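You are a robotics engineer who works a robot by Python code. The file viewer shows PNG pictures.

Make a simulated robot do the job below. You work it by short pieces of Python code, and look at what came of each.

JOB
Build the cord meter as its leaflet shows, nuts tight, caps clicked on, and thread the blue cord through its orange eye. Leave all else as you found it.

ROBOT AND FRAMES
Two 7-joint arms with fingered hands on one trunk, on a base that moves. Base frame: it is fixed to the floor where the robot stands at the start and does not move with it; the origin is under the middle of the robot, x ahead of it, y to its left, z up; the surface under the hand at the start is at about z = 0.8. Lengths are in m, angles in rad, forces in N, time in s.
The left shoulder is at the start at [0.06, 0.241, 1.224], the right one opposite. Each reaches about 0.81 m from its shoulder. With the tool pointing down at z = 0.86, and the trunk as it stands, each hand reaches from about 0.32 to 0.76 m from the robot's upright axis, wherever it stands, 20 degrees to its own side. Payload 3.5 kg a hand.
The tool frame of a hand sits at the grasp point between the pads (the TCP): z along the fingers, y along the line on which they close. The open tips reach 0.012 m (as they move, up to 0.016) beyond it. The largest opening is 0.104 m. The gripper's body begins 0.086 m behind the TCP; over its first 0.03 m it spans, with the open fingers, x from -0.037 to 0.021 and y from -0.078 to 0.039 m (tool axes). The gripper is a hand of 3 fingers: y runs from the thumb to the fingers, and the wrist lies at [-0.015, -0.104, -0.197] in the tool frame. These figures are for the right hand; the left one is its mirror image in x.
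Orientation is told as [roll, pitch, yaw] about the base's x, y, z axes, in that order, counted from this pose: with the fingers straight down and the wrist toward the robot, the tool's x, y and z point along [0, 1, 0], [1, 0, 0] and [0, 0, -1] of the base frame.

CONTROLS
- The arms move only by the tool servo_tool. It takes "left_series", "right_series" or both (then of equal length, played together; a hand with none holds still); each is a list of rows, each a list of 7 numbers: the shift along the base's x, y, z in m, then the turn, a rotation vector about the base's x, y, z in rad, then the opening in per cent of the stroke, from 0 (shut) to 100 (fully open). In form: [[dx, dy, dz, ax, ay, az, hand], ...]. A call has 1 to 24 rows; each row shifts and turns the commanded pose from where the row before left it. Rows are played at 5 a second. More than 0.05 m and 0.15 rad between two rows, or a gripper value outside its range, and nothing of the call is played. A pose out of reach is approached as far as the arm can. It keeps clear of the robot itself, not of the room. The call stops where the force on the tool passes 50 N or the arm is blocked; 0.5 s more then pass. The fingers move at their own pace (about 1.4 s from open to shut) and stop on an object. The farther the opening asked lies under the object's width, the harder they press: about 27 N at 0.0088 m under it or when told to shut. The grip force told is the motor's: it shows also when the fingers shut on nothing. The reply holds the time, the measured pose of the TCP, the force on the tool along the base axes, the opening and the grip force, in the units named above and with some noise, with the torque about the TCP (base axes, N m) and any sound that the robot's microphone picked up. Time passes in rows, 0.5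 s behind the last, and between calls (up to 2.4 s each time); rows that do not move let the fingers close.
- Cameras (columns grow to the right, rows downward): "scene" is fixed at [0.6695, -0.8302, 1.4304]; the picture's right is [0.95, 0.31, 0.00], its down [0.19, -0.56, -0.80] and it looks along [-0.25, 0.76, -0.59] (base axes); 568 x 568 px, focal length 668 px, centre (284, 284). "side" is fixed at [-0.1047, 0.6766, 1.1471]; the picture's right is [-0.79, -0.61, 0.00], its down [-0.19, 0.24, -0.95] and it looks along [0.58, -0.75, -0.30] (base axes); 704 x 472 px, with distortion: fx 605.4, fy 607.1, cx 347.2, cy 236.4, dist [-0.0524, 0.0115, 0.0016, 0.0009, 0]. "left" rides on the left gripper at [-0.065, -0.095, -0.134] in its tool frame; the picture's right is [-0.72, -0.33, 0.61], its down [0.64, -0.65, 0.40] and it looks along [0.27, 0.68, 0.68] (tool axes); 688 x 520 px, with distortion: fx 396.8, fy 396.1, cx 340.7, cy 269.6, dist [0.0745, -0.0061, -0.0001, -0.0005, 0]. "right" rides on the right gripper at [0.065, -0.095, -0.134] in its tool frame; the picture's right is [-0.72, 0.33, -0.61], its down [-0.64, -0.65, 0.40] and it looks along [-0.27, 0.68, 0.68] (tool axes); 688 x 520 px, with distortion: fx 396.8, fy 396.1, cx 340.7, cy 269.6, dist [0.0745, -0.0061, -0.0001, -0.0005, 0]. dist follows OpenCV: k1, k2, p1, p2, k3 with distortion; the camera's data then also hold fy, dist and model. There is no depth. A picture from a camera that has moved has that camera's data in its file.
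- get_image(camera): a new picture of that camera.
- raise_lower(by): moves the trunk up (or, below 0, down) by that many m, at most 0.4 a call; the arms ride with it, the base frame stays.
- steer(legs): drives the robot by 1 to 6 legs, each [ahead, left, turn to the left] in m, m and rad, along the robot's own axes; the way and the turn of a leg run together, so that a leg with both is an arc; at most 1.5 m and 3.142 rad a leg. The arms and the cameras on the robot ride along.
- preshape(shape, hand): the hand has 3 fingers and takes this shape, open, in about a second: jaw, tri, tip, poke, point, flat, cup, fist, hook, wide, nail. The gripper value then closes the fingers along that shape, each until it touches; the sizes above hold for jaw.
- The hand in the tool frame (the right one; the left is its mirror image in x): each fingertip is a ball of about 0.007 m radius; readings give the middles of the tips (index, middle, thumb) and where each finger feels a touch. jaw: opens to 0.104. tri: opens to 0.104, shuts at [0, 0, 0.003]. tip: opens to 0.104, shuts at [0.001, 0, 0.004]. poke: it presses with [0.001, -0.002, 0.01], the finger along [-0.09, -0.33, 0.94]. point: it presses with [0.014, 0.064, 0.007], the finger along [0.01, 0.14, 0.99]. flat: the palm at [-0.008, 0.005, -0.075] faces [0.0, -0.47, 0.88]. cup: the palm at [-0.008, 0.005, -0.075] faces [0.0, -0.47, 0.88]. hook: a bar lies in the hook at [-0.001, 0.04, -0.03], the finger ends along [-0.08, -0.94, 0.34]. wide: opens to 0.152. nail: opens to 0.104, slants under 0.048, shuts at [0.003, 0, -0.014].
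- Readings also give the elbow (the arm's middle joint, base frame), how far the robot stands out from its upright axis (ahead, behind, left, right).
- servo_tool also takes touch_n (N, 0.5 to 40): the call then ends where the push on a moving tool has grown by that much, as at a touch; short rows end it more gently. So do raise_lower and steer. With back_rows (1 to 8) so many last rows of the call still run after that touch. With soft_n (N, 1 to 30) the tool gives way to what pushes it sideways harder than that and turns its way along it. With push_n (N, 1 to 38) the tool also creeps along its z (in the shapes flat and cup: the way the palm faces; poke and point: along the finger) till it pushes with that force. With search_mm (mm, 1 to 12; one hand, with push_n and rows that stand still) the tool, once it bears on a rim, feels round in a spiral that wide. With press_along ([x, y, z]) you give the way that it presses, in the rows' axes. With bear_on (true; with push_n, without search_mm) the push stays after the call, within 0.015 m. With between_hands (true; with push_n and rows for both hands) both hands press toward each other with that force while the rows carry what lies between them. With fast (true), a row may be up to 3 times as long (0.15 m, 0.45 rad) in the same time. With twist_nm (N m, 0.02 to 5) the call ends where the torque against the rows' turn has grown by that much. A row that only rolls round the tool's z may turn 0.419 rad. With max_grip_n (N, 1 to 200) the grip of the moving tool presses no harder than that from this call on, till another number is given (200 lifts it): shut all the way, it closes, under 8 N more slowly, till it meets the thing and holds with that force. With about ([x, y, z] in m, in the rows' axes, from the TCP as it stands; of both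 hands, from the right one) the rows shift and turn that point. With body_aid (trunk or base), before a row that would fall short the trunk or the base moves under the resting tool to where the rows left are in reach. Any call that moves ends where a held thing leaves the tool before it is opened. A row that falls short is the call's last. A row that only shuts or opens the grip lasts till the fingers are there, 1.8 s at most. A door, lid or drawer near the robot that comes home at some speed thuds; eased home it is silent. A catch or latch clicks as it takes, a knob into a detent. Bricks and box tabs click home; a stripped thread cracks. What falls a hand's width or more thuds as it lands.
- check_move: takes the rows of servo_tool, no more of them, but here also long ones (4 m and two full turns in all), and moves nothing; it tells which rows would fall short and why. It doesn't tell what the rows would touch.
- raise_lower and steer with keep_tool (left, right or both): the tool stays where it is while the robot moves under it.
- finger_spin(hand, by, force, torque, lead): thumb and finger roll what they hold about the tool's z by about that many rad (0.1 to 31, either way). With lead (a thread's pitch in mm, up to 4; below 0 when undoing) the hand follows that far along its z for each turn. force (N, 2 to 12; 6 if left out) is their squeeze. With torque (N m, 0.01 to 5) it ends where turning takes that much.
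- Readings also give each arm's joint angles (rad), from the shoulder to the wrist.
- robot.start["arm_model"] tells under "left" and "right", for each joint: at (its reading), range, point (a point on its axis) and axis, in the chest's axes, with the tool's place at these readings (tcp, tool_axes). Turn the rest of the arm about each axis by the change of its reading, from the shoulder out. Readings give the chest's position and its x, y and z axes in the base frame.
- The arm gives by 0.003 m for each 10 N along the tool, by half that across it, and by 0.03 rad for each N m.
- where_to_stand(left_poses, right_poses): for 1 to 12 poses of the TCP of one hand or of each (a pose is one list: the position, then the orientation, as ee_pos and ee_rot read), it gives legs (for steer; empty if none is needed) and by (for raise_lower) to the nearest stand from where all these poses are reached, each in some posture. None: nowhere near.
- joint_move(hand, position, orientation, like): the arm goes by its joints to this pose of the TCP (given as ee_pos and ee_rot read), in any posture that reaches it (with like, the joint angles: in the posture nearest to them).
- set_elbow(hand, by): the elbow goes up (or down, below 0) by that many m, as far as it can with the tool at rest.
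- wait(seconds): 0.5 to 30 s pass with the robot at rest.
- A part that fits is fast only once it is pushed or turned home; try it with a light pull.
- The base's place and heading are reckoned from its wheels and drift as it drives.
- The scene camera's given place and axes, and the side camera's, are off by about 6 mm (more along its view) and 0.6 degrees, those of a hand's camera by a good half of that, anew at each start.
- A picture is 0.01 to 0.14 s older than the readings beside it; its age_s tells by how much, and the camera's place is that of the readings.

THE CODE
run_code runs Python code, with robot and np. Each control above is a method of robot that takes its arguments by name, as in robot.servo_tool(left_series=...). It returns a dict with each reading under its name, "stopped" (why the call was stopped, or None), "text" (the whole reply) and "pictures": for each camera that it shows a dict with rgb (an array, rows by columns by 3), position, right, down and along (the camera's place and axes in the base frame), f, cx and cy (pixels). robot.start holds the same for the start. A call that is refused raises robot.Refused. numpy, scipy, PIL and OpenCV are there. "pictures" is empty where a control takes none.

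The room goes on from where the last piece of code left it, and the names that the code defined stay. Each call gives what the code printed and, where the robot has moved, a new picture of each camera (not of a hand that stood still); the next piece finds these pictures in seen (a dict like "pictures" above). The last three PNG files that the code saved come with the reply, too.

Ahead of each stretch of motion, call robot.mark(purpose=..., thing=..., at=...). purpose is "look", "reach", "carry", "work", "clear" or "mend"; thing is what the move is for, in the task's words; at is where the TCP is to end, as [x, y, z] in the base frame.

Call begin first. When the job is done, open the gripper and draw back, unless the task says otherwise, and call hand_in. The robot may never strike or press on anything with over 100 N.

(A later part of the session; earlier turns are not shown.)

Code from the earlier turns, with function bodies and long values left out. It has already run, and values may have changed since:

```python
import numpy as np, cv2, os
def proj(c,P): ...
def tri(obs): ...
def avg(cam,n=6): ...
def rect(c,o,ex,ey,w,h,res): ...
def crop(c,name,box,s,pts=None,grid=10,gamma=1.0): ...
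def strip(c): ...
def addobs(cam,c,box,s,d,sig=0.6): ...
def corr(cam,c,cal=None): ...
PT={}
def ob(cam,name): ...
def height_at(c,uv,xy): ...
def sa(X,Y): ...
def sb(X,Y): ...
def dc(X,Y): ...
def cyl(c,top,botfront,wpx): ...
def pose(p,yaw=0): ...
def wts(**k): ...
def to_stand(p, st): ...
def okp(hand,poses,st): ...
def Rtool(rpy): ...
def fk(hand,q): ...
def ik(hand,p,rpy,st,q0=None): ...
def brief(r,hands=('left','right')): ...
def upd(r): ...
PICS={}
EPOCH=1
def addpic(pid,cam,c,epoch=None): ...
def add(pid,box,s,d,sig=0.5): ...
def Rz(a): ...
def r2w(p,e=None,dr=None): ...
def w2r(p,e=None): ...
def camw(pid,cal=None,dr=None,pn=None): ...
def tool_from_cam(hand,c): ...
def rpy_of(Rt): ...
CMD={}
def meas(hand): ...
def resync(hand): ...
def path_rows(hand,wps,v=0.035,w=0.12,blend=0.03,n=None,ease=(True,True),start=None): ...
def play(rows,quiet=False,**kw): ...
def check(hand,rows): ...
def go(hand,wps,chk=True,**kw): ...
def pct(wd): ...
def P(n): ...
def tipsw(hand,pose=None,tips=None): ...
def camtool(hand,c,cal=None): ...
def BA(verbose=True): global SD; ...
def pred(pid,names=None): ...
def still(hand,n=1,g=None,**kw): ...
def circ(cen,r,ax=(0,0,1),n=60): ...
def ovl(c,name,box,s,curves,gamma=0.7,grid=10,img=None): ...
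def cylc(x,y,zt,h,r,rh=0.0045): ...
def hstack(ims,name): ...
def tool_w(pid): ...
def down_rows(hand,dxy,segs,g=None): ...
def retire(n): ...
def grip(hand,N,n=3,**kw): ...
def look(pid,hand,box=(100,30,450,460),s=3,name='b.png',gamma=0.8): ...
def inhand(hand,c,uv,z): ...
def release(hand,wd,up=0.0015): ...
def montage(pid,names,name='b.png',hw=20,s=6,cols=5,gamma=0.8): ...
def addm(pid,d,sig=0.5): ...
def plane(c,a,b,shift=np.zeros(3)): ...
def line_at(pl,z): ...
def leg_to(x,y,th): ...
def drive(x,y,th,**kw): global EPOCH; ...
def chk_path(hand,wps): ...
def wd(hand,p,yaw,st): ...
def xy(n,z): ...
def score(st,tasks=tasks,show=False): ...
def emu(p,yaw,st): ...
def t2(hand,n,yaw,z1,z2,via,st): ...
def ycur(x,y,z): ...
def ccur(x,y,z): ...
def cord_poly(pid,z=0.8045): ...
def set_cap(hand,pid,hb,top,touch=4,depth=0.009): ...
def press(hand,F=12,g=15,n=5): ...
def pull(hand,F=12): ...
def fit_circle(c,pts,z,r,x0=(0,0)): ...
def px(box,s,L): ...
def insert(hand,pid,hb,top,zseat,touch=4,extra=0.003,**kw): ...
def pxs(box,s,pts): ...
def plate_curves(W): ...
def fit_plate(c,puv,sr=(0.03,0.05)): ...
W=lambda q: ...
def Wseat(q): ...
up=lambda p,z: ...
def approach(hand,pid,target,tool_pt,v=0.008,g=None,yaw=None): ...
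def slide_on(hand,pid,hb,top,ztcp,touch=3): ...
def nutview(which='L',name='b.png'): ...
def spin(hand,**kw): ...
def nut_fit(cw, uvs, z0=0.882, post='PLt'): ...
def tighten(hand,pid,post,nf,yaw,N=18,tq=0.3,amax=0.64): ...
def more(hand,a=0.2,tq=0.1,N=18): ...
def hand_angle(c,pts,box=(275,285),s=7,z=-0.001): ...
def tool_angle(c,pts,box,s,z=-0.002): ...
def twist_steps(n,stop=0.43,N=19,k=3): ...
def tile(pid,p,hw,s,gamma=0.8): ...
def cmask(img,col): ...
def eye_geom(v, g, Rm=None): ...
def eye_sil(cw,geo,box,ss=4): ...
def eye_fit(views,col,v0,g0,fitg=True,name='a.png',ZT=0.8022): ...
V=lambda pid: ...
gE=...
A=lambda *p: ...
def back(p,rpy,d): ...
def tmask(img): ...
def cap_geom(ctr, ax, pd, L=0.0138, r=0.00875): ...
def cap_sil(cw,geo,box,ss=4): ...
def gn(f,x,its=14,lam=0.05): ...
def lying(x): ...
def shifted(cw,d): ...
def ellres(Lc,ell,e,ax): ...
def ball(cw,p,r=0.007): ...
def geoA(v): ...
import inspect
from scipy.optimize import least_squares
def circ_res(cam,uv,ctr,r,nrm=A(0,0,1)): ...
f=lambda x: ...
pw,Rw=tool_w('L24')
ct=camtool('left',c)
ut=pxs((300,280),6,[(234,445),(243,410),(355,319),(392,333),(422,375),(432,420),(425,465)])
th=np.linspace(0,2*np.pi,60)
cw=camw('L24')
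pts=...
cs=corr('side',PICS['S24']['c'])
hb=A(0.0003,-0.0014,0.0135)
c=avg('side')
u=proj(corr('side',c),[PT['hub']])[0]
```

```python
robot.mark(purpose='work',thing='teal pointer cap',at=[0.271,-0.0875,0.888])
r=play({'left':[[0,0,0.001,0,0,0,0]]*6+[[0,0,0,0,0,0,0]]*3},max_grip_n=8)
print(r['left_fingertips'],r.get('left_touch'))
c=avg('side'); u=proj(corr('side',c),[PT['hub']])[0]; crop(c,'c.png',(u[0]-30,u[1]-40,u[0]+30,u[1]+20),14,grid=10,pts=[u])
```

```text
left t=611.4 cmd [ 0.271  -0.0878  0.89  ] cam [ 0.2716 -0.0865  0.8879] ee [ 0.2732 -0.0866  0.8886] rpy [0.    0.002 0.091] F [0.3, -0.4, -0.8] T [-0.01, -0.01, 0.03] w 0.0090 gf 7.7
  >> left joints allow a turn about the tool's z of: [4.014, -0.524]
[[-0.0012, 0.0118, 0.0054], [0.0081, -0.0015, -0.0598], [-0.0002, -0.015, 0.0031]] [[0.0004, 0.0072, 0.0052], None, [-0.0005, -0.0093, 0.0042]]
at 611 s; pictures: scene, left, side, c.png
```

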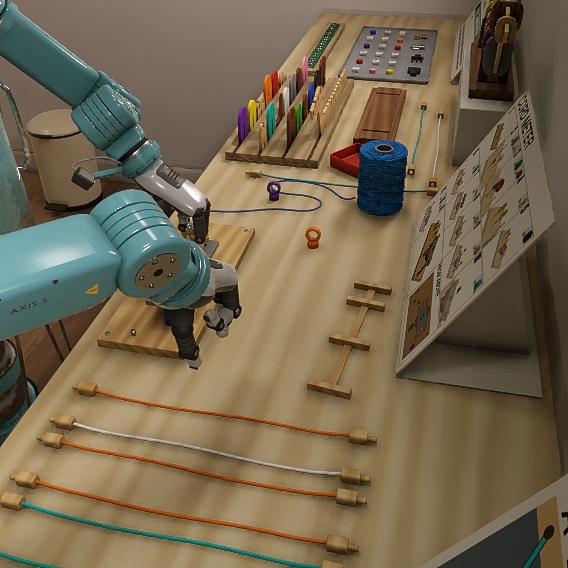

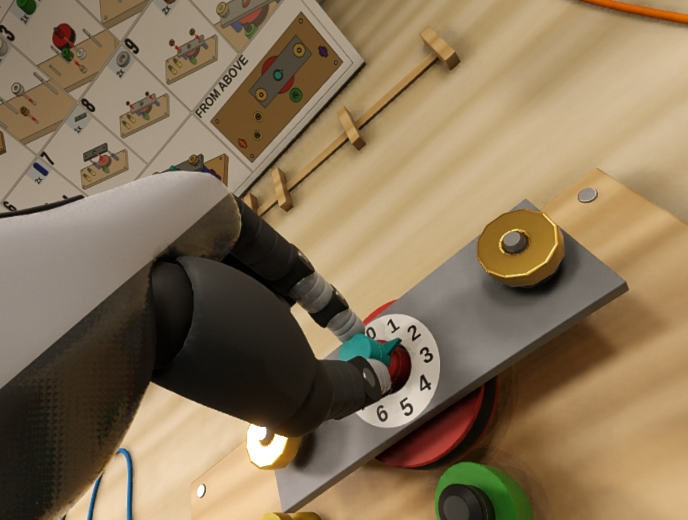

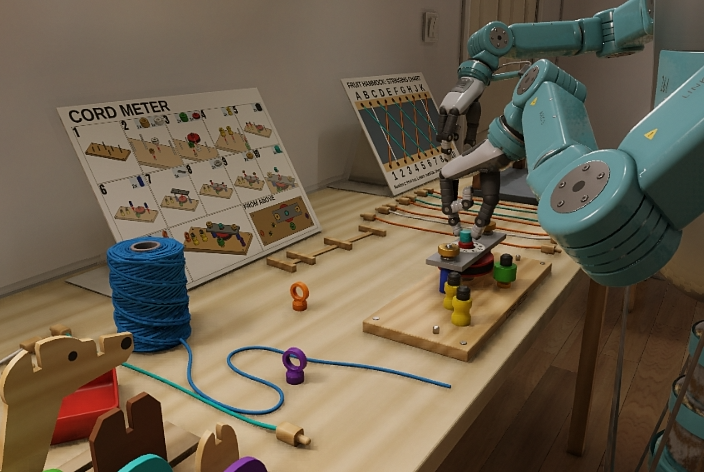

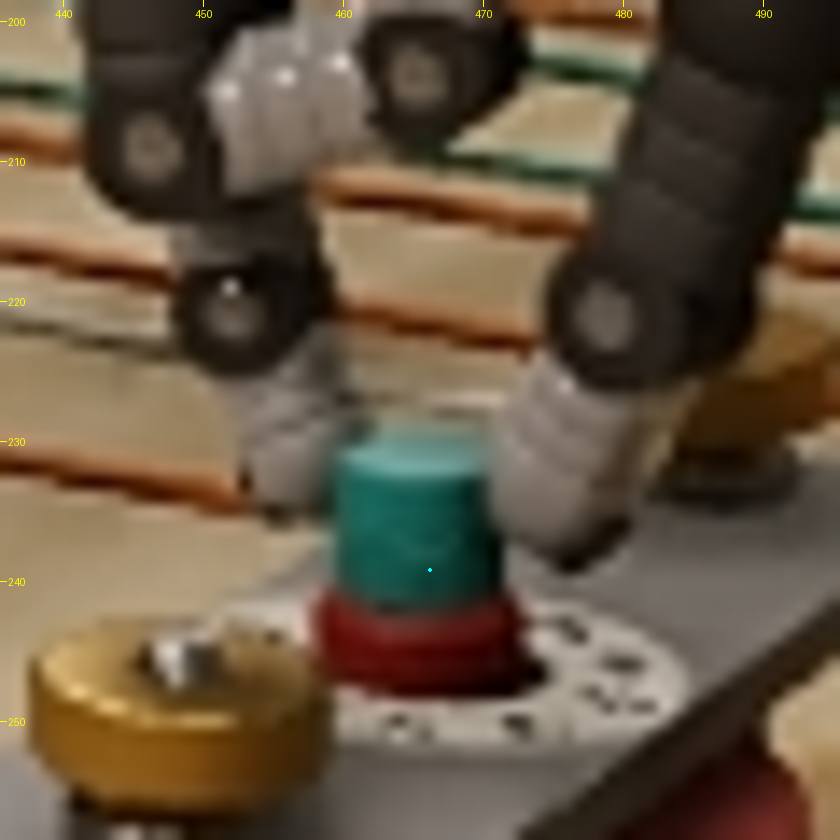

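```python
robot.mark(purpose='clear',thing='teal pointer cap',at=[0.272,-0.087,0.886])
r=play({'left':[[0,0,-0.003,0,0,0,0],[0,0,-0.0025,0,0,0,0],[0,0,0,0,0,0,pct(0.024)],[0,0,0.001,0,0,0,pct(0.036)],[0,0,0.001,0,0,0,pct(0.038)]]})
print(r['left_fingertips'],r.get('left_touch'))
c=avg('side'); u=proj(corr('side',c),[PT['hub']])[0]; crop(c,'c.png',(u[0]-45,u[1]-60,u[0]+45,u[1]+30),10,grid=10)
c=avg('left',3); crop(c,'b.png',(280,260,460,440),5,grid=20)
pu=P('purple'); og=P('orange'); sp=P('SPt'); so=P('SOt'); print(pu,og,sp,so)
def wts(**k):
    r=robot.where_to_stand(**k); return r['text'][:300]
for nm,h,y1,y2,rr in[('L b','left',0.167,0.083,(0,0)),('L b roll','left',0.167,0.083,(0.3,0)),('L b pitch','left',0.167,0.083,(0,-0.35)),('L a','left',-1.40,-1.487,(0,0)),('R b','right',0.167,0.083,(0,0)),('R b roll','right',0.167,0.083,(0.4,0)),('R a','right',1.738,1.654,(0,0))]:
    print(nm,wts(**{h+'_poses':[[pu[0],pu[1],0.829,rr[0],rr[1],y1],[pu[0],pu[1],0.88,rr[0],rr[1],y1],[sp[0],sp[1],0.845,rr[0],rr[1],y2],[sp[0],sp[1],0.92,rr[0],rr[1],y2]]}))
```

```text
left t=613.7 cmd [ 0.271  -0.0878  0.8865] cam [ 0.2716 -0.0857  0.8854] ee [ 0.2735 -0.0853  0.8865] rpy [-0.     0.001  0.094] F [0.3, 0.1, 0.0] T [0.0, -0.02, 0.02] w 0.0351 gf 0.1
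  >> left joints allow a turn about the tool's z of: [4.014, -0.524]
[[0.0003, 0.0261, 0.0039], [0.0083, -0.0032, -0.048], [0.0, -0.0271, 0.0031]] None
[0.2922 0.2598 0.8254] [0.4133 0.1186 0.8254] [ 0.238  -0.2069  0.8249] [0.2138 0.0962 0.8249]
L b legs: [[-0.075, 0.0, 0.0]]
by: -0.1
L b roll legs: [[-0.075, 0.0, 0.0]]
by: -0.1
L b pitch legs: [[-0.075, 0.075, 0.0]]
by: -0.1
L a legs: [[0.0, 0.0, -0.262]]
by: -0.2
R b legs: [[0.225, 0.225, 0.0]]
by: 0.1
R b roll legs: [[0.0, 0.3, 0.0]]
by: 0.0
R a legs: [[0.075, 0.225, 0.0]]
by: 0.0
at 614 s; pictures: scene, left, side, c.png, b.png
```

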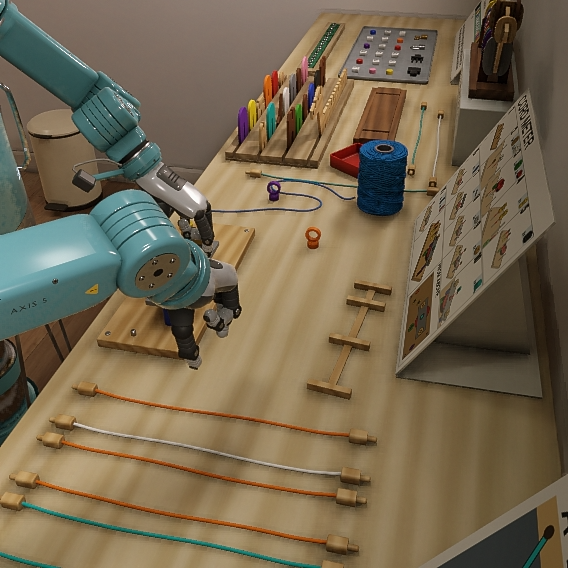

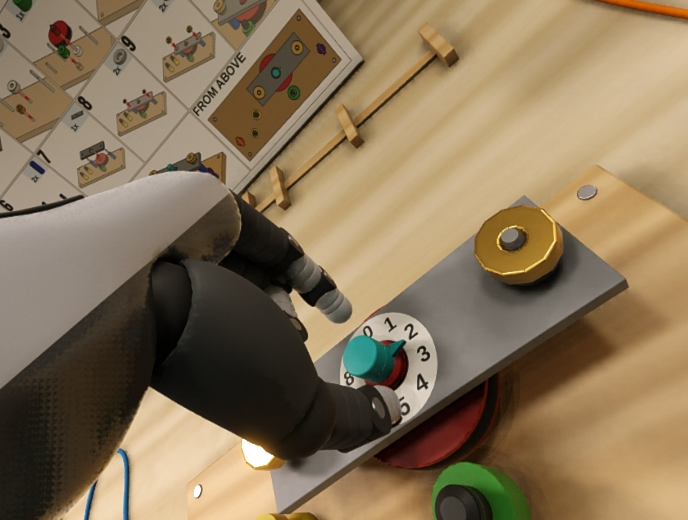

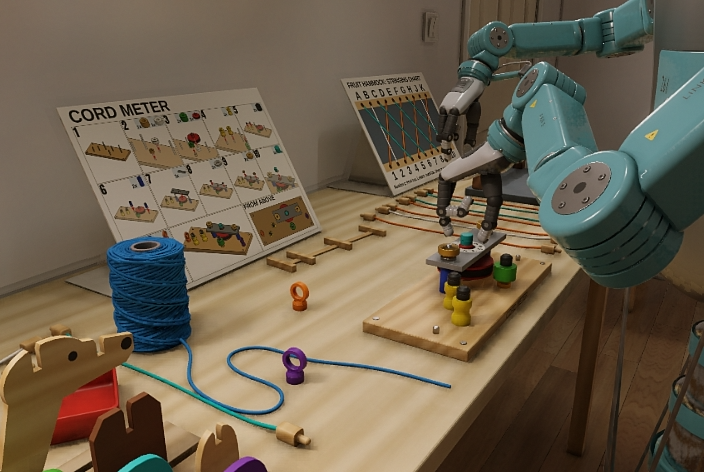

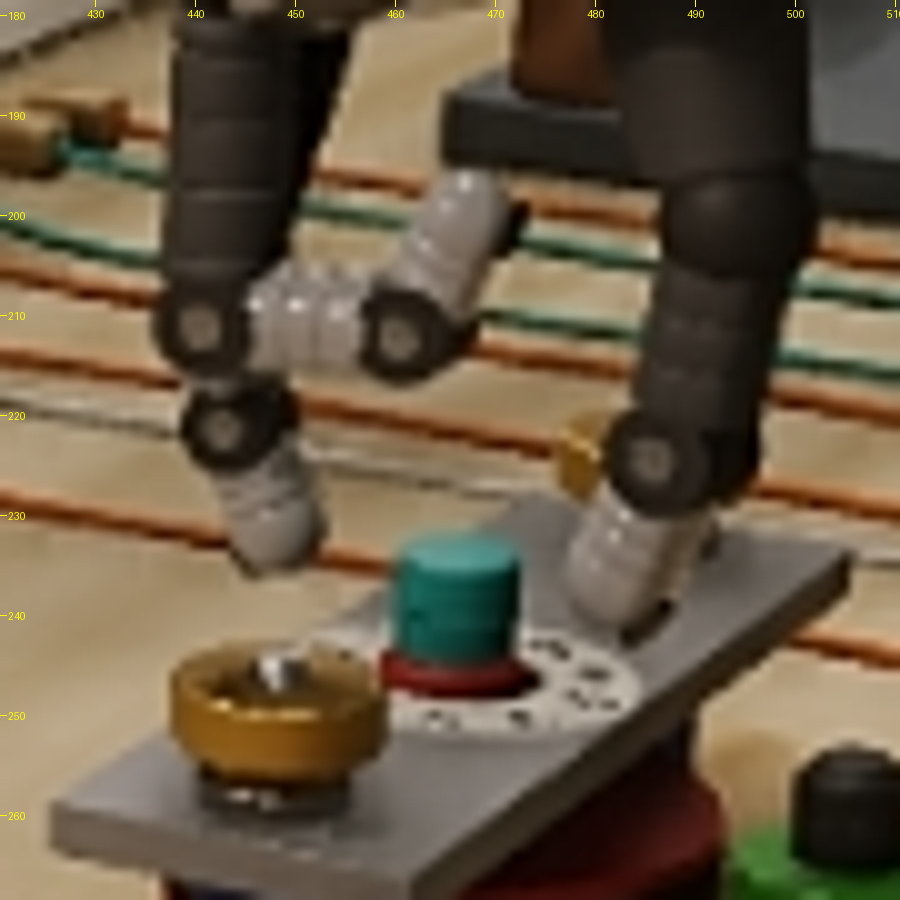

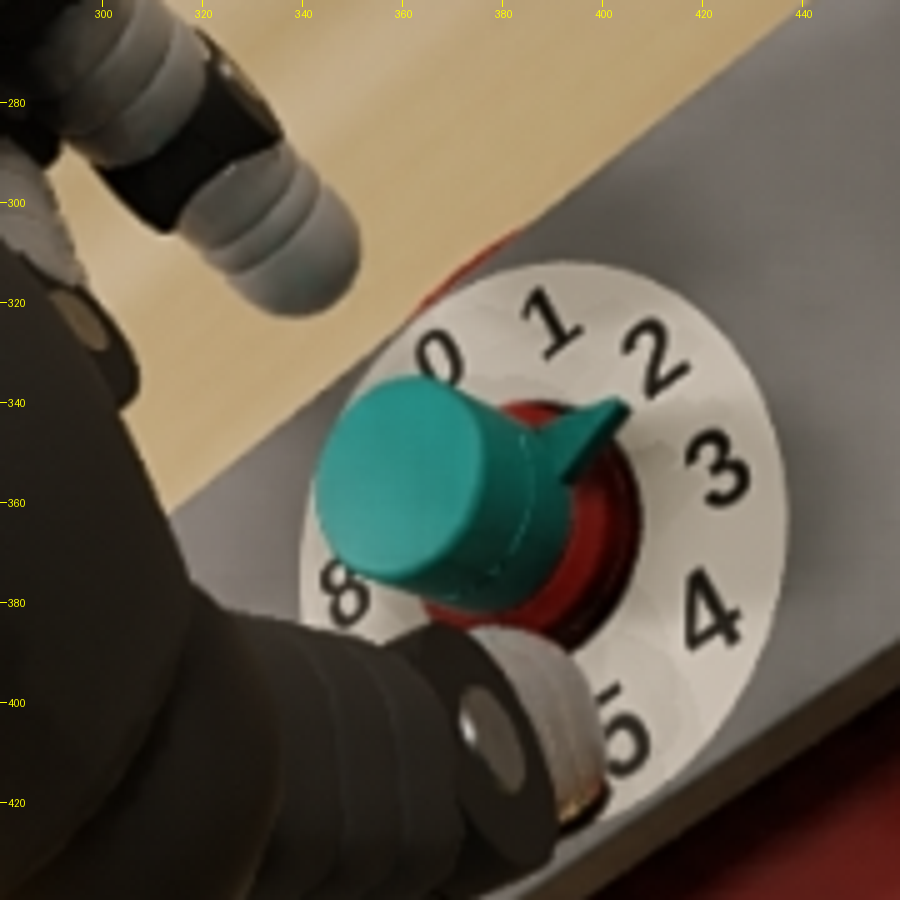

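```python
robot.mark(purpose='reach',thing='orange eye',at=[0.4133,0.1186,0.829])
wps=[([0.275,-0.086,0.918],0.09,pct(0.042)),([0.36,0.03,0.915],None,None),([og[0],og[1],0.858],0.087,None)]
r=go('left',wps,v=0.035,blend=0.02)
print(r['left_fingertips'])
c=look('L25','left',(0,0,688,520),2,'a.png')
crop(c,'b.png',(300,280,460,440),6,grid=20)
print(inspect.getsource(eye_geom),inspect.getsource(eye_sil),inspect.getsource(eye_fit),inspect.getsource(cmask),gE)
```

```text
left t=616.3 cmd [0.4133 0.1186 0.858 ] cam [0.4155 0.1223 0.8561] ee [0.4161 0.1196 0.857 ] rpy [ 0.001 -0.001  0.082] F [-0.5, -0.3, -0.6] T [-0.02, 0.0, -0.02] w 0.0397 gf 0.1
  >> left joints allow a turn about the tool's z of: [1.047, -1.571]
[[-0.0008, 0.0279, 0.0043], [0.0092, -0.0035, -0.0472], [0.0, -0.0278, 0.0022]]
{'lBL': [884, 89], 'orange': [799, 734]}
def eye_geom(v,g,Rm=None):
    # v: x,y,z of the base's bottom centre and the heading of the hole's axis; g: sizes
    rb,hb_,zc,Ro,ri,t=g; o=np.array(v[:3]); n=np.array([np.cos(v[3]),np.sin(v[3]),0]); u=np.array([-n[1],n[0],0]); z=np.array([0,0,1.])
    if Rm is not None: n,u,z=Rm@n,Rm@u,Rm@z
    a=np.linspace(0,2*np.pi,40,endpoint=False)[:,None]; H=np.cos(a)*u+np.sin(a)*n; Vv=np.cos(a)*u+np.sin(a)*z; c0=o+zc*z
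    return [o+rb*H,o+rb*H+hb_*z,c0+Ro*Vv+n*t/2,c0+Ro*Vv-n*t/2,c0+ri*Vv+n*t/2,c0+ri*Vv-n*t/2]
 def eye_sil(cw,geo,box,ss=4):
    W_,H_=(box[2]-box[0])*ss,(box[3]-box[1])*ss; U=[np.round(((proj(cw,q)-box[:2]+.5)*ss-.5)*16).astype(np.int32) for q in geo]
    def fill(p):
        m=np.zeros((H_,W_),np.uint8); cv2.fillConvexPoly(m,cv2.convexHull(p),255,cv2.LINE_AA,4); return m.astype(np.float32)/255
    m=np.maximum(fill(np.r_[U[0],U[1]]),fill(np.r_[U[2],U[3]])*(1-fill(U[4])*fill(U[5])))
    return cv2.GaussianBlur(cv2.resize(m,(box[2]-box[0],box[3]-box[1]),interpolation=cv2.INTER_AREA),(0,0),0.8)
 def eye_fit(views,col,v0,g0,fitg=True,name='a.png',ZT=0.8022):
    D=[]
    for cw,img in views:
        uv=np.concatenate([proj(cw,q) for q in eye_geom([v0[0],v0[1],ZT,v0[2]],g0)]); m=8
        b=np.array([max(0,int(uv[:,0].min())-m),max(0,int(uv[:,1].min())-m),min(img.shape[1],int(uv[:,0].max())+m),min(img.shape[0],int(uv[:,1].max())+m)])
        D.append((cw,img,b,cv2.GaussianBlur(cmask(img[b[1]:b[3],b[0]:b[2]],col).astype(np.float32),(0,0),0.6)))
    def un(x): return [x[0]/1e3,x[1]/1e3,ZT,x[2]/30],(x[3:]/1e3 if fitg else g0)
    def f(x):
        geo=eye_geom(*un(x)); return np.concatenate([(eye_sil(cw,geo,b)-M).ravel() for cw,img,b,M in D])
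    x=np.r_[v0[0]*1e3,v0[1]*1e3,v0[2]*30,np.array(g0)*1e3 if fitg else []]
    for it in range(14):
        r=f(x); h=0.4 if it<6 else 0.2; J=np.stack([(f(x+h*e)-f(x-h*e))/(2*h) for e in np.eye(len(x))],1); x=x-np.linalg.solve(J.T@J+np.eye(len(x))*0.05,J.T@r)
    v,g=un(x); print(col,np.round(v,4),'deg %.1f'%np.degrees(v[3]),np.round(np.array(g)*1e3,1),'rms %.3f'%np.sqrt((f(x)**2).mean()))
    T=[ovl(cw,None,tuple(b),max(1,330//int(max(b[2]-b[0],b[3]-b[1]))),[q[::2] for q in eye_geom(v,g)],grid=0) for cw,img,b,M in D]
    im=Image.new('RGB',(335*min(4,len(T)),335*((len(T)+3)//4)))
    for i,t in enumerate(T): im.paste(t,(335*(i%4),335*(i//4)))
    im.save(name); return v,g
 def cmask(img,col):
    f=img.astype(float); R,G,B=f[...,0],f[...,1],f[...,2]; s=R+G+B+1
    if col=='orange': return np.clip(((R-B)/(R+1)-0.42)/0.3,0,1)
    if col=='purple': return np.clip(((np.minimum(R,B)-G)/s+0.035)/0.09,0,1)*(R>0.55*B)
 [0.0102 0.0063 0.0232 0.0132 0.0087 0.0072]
at 616 s; pictures: scene, left, side, a.png, b.png
```

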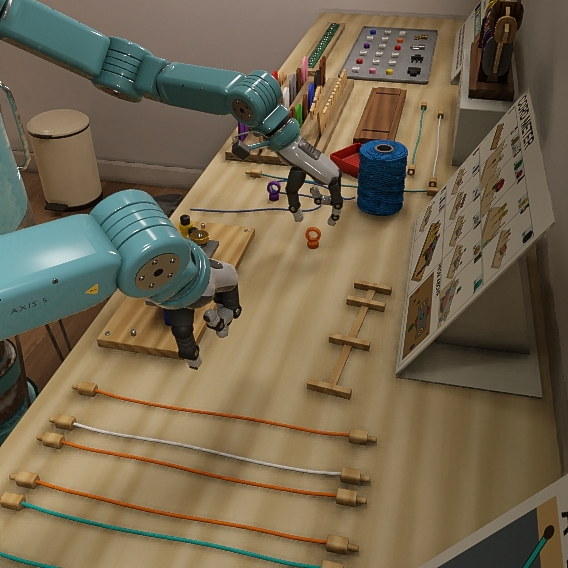

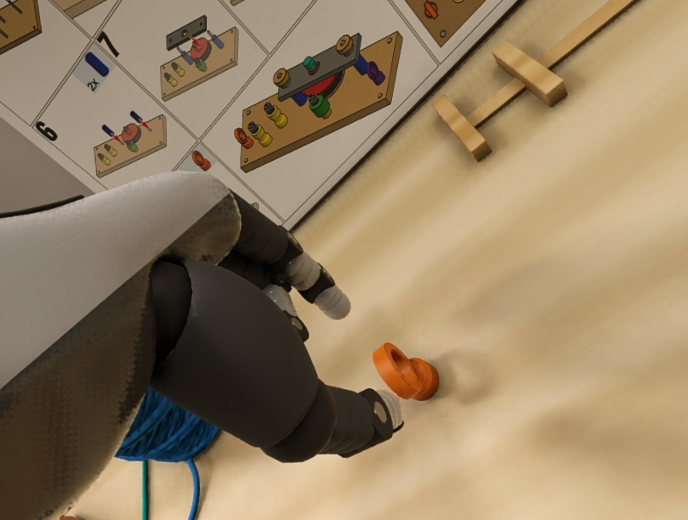

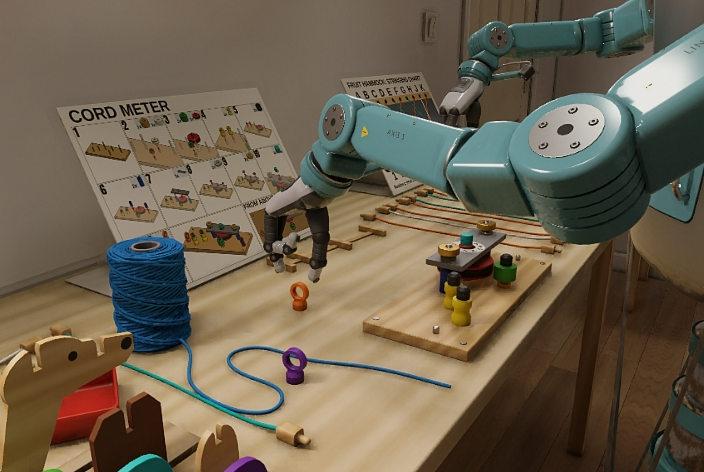

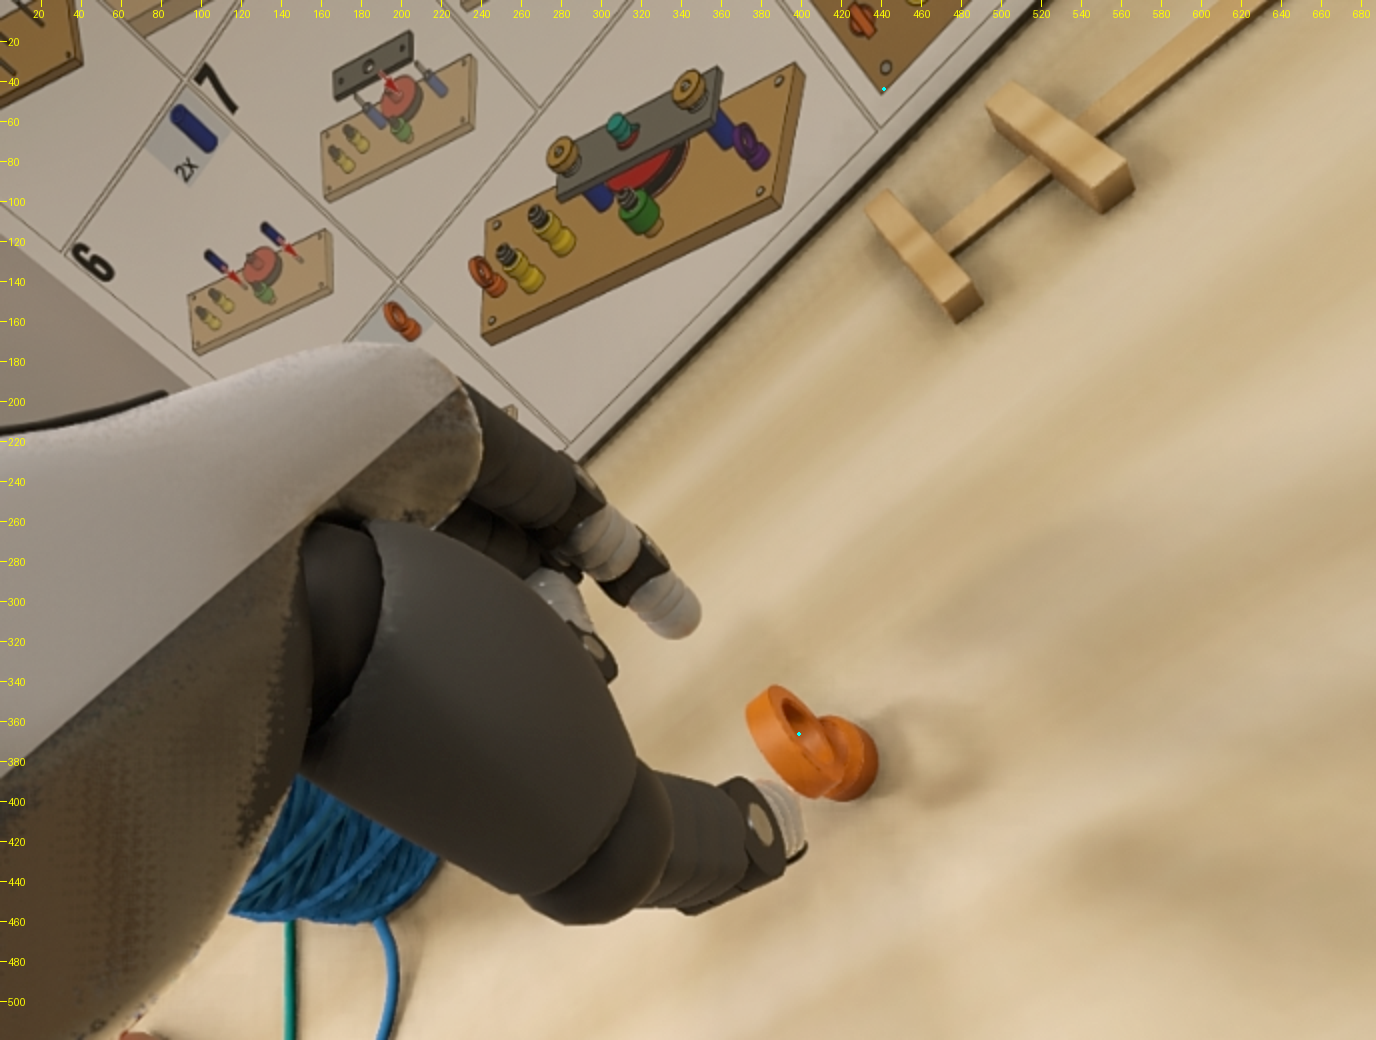

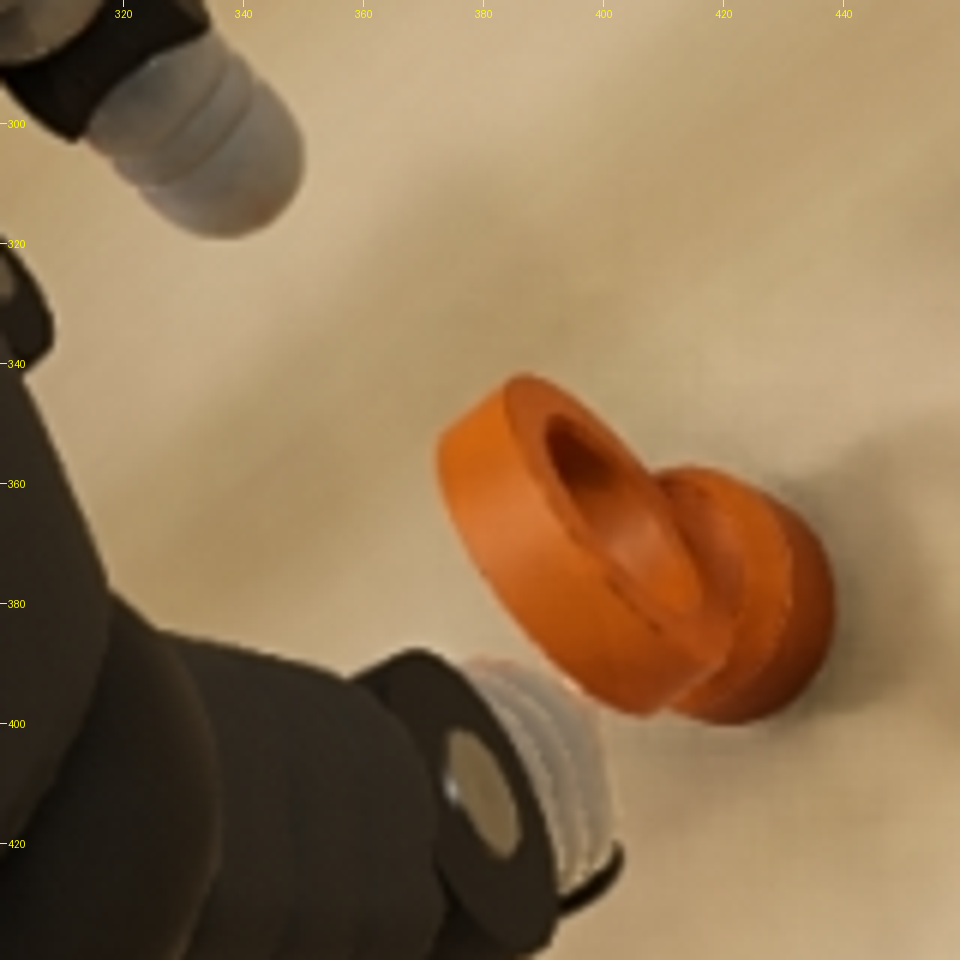

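```python
def cam_at(hand,c,p,Rt):
    """the hand camera, as if the tool stood at p,Rt"""
    ct=camtool(hand,c); o=dict(ct); o['position']=np.array(p)+Rt@np.array(ct['position'])
    for k in('right','down','along'): o[k]=Rt@np.array(ct[k])
    return o
c=PICS['L25']['c']
ps=np.array([meas('left')[0] for i in range(5)]); print(ps.mean(0),ps.std(0))
for z in(0.856,0.8575):
    cw=cam_at('left',c,[0,0,z],Rtool([0,0,0]))
    v,g=eye_fit([(cw,c['rgb'])],'orange',[0,0,np.pi/2],gE,fitg=False,name='a.png')
v,g=eye_fit([(cw,c['rgb'])],'orange',[v[0],v[1],v[3]],gE,fitg=True,name='b.png')
cs=corr('side',avg('side')); u=proj(cs,[PT['orange']])[0]
Rt=CMD['left'][1]; p=CMD['left'][0]
crop(cs,'c.png',(u[0]-40,u[1]-45,u[0]+40,u[1]+25),12,grid=10,pts=proj(cs,[PT['orange'],r2w(p+Rt@A(*r['left_fingertips'][0]),EPOCH),r2w(p+Rt@A(*r['left_fingertips'][2]),EPOCH)]))
```

```text
[0.4155 0.1223 0.8561] [0. 0. 0.]
orange [-0.0032 -0.002   0.8022  1.5644] deg 89.6 [10.2  6.3 23.2 13.2  8.7  7.2] rms 0.063
orange [-0.0025 -0.0014  0.8022  1.556 ] deg 89.2 [10.2  6.3 23.2 13.2  8.7  7.2] rms 0.073
orange [-0.0032 -0.002   0.8022  1.5809] deg 90.6 [ 9.8  8.8 24.8 13.3  8.7  7.5] rms 0.057
at 616 s; pictures: a.png, b.png, c.png
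```

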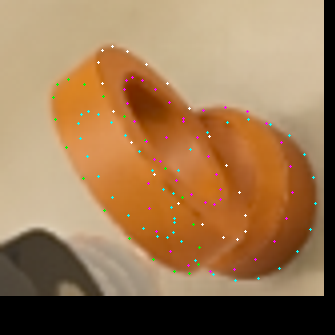

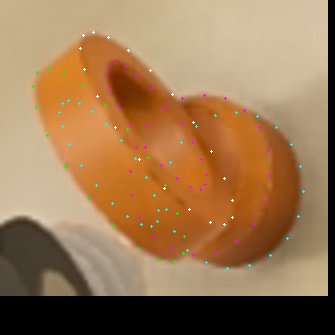

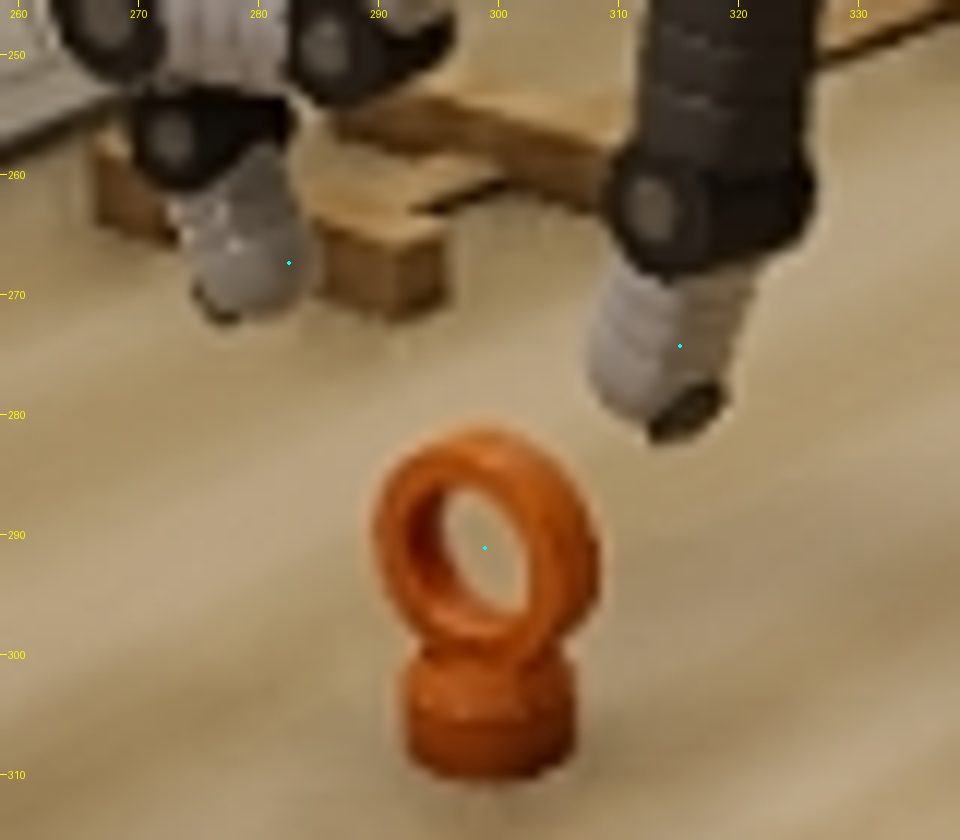

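```python
r=play({'left':down_rows('left',[-0.0017,-0.0024],[(0.018,0.006),(0.0085,0.003)],g=pct(0.037))},touch_n=2)
print(r['left_fingertips'],r.get('left_touch'))
c=avg('left'); addpic('L26','left',c)
for z in(0.829,0.8305):
    cw=cam_at('left',c,[0,0,z],Rtool([0,0,0]))
    v,g=eye_fit([(cw,c['rgb'])],'orange',[-0.001,0,np.pi/2],gE,fitg=False,name='a.png')
crop(c,'b.png',(300,280,460,440),6,grid=20,pts=proj(camtool('left',c),[r['left_fingertips'][0],r['left_fingertips'][2]]))
cs=corr('side',avg('side')); u=proj(cs,[PT['orange']])[0]
crop(cs,'c.png',(u[0]-40,u[1]-45,u[0]+40,u[1]+25),12,grid=10,pts=proj(cs,[PT['orange'],PT['orange']+0.0255*A(np.cos(.087),np.sin(.087),0),PT['orange']-0.0255*A(np.cos(.087),np.sin(.087),0)]))
```

```text
left t=618.0 cmd [0.4116 0.1162 0.8315] cam [0.4131 0.1173 0.8301] ee [0.4126 0.118  0.8315] rpy [ 0.001 -0.001  0.082] F [1.1, 0.4, 0.1] T [0.01, 0.01, 0.0] w 0.0369 gf 0.0
  >> left joints allow a turn about the tool's z of: [1.047, -1.396]
[[-0.0003, 0.0259, 0.0044], [0.0094, -0.0037, -0.0473], [0.0, -0.0262, 0.0029]] None
orange [-0.0018  0.      0.8022  1.5734] deg 90.2 [10.2  6.3 23.2 13.2  8.7  7.2] rms 0.120
orange [-0.0008  0.0007  0.8022  1.5632] deg 89.6 [10.2  6.3 23.2 13.2  8.7  7.2] rms 0.123
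at 618 s; pictures: scene, left, side, a.png, b.png, c.png
```

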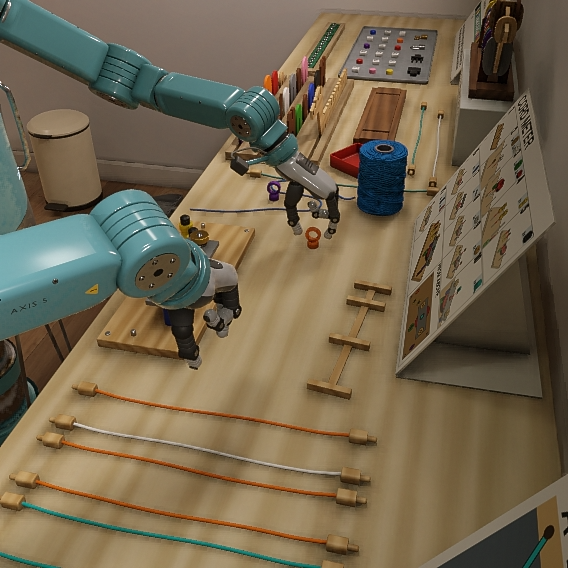

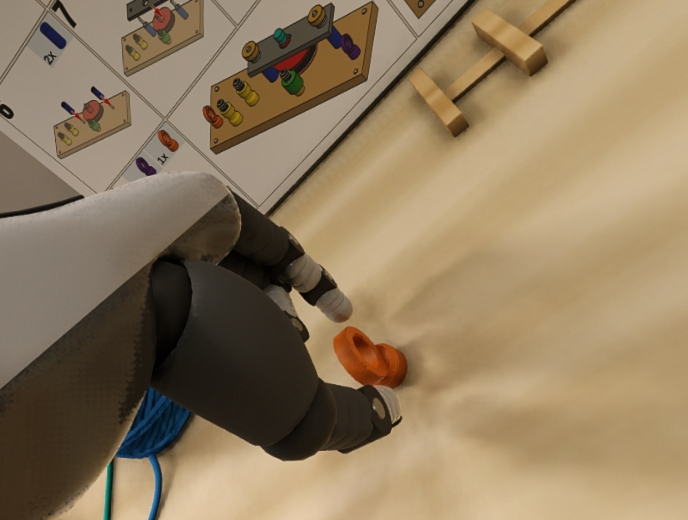

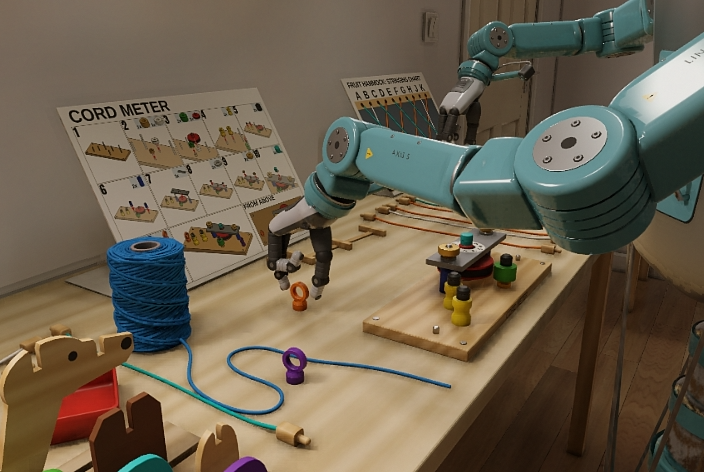

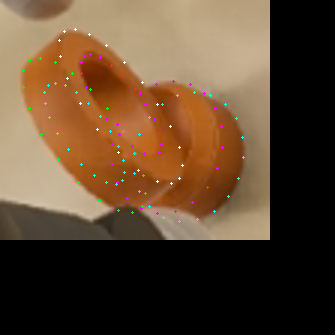

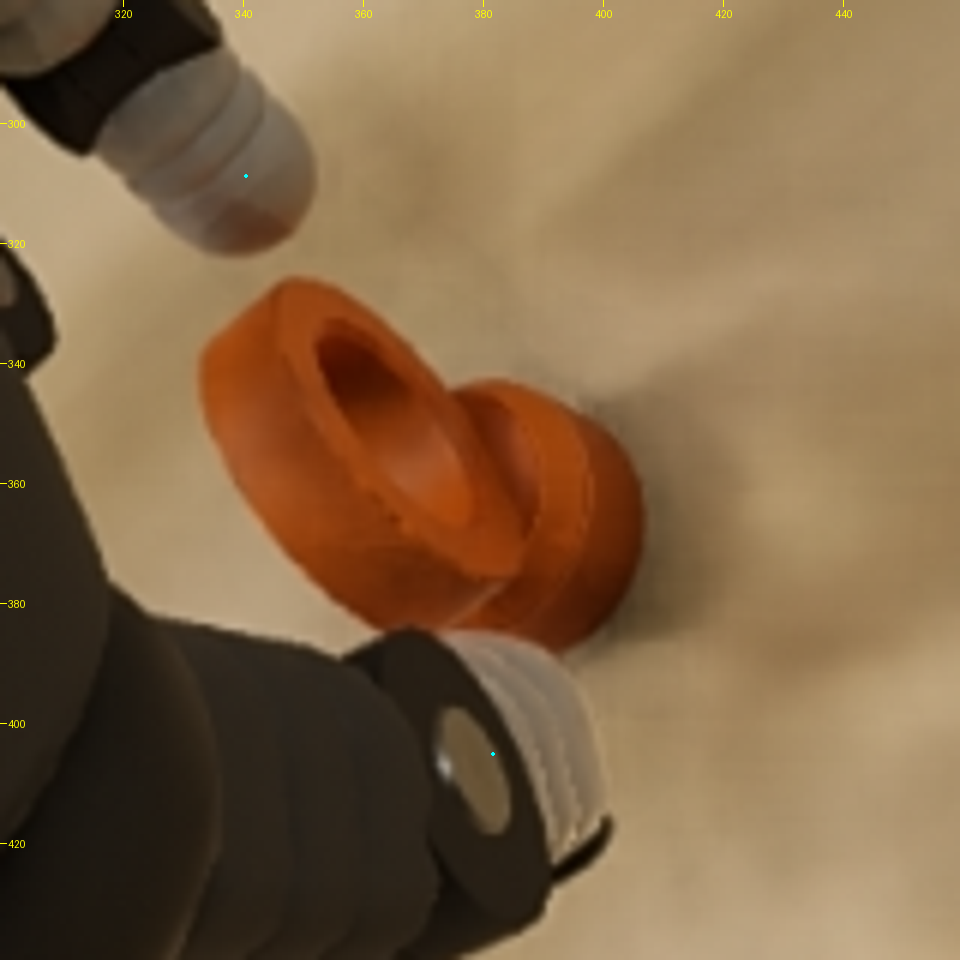

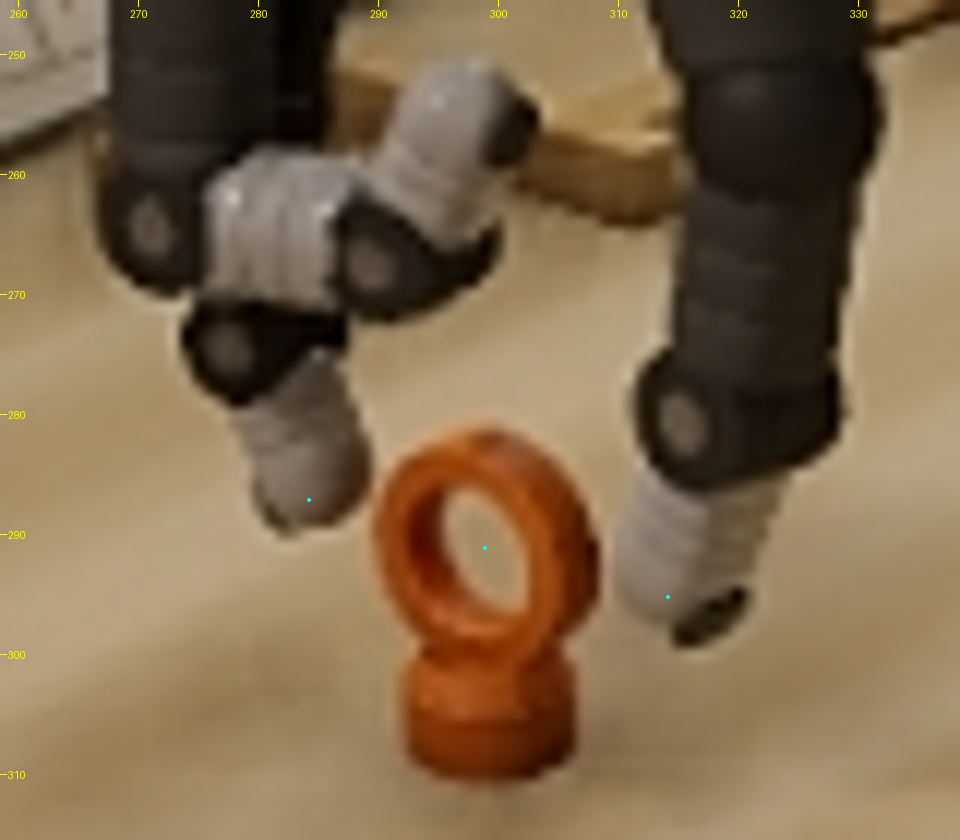

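```python
cn=corr('scene',avg('scene',10)); u2=proj(cn,[PT['orange']])[0]
crop(cn,'a.png',(u2[0]-35,u2[1]-35,u2[0]+35,u2[1]+25),13,grid=10,pts=proj(cn,[PT['orange'],PT['orange']+0.0258*A(np.cos(.082),np.sin(.082),0),PT['orange']-0.0262*A(np.cos(.082),np.sin(.082),0)]))
print(u2,u)
for cam in(cs,cn): print((proj(cam,PT['orange']+np.eye(3)*0.001)-proj(cam,[PT['orange']])).round(2).tolist())
```

```text
[312.7682 234.3882] [298.9463 291.1575]
[[-0.55, -0.18], [-0.5, 0.23], [-0.02, -0.68]]
[[0.55, 0.09], [0.16, -0.29], [0.01, -0.49]]
at 618 s; pictures: a.png
```

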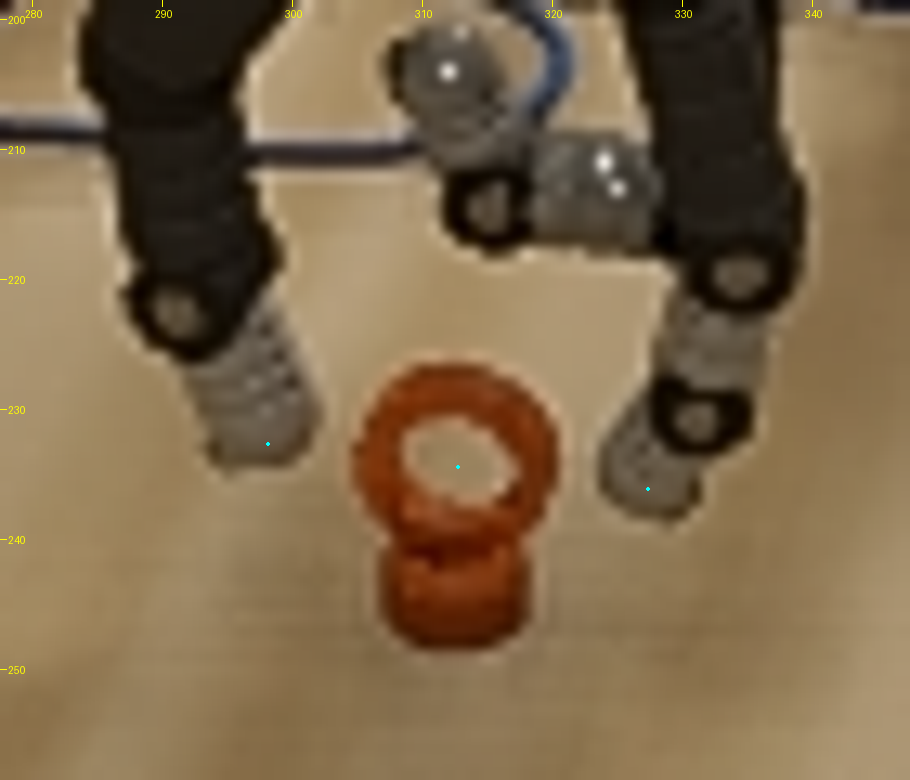

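```python
r=play({'left':[[0,0.0008,-0.003,0,0,0,pct(0.037)],[0,0,0,0,0,0,pct(0.037)],[0,0,0,0,0,0,0],[0,0,0,0,0,0,0],[0,0,0,0,0,0,0]]},max_grip_n=7.5)
print(r['left_fingertips'],r.get('left_touch'))
c=avg('left'); addpic('L27','left',c)
crop(c,'b.png',(300,280,460,440),6,grid=20)
cs=corr('side',avg('side')); u=proj(cs,[PT['orange']])[0]
crop(cs,'c.png',(u[0]-40,u[1]-45,u[0]+40,u[1]+25),12,grid=10,pts=proj(cs,[PT['orange'],PT['orange']+0.0195*A(np.cos(.087),np.sin(.087),0),PT['orange']-0.0195*A(np.cos(.087),np.sin(.087),0)]))
```

```text
left t=620.0 cmd [0.4116 0.117  0.8285] cam [0.4128 0.1185 0.827 ] ee [0.4128 0.1194 0.8273] rpy [ 0.002 -0.001  0.081] F [0.3, -1.1, 0.1] T [-0.02, 0.03, 0.03] w 0.0213 gf 7.6
  >> left joints allow a turn about the tool's z of: [1.047, -1.396]
[[0.0007, 0.0174, 0.0041], [0.0086, -0.0034, -0.0529], [0.0002, -0.0189, 0.0026]] [[-0.0001, 0.0136, 0.0028], None, [-0.0001, -0.0132, 0.0042]]
at 620 s; pictures: scene, left, side, b.png, c.png
```

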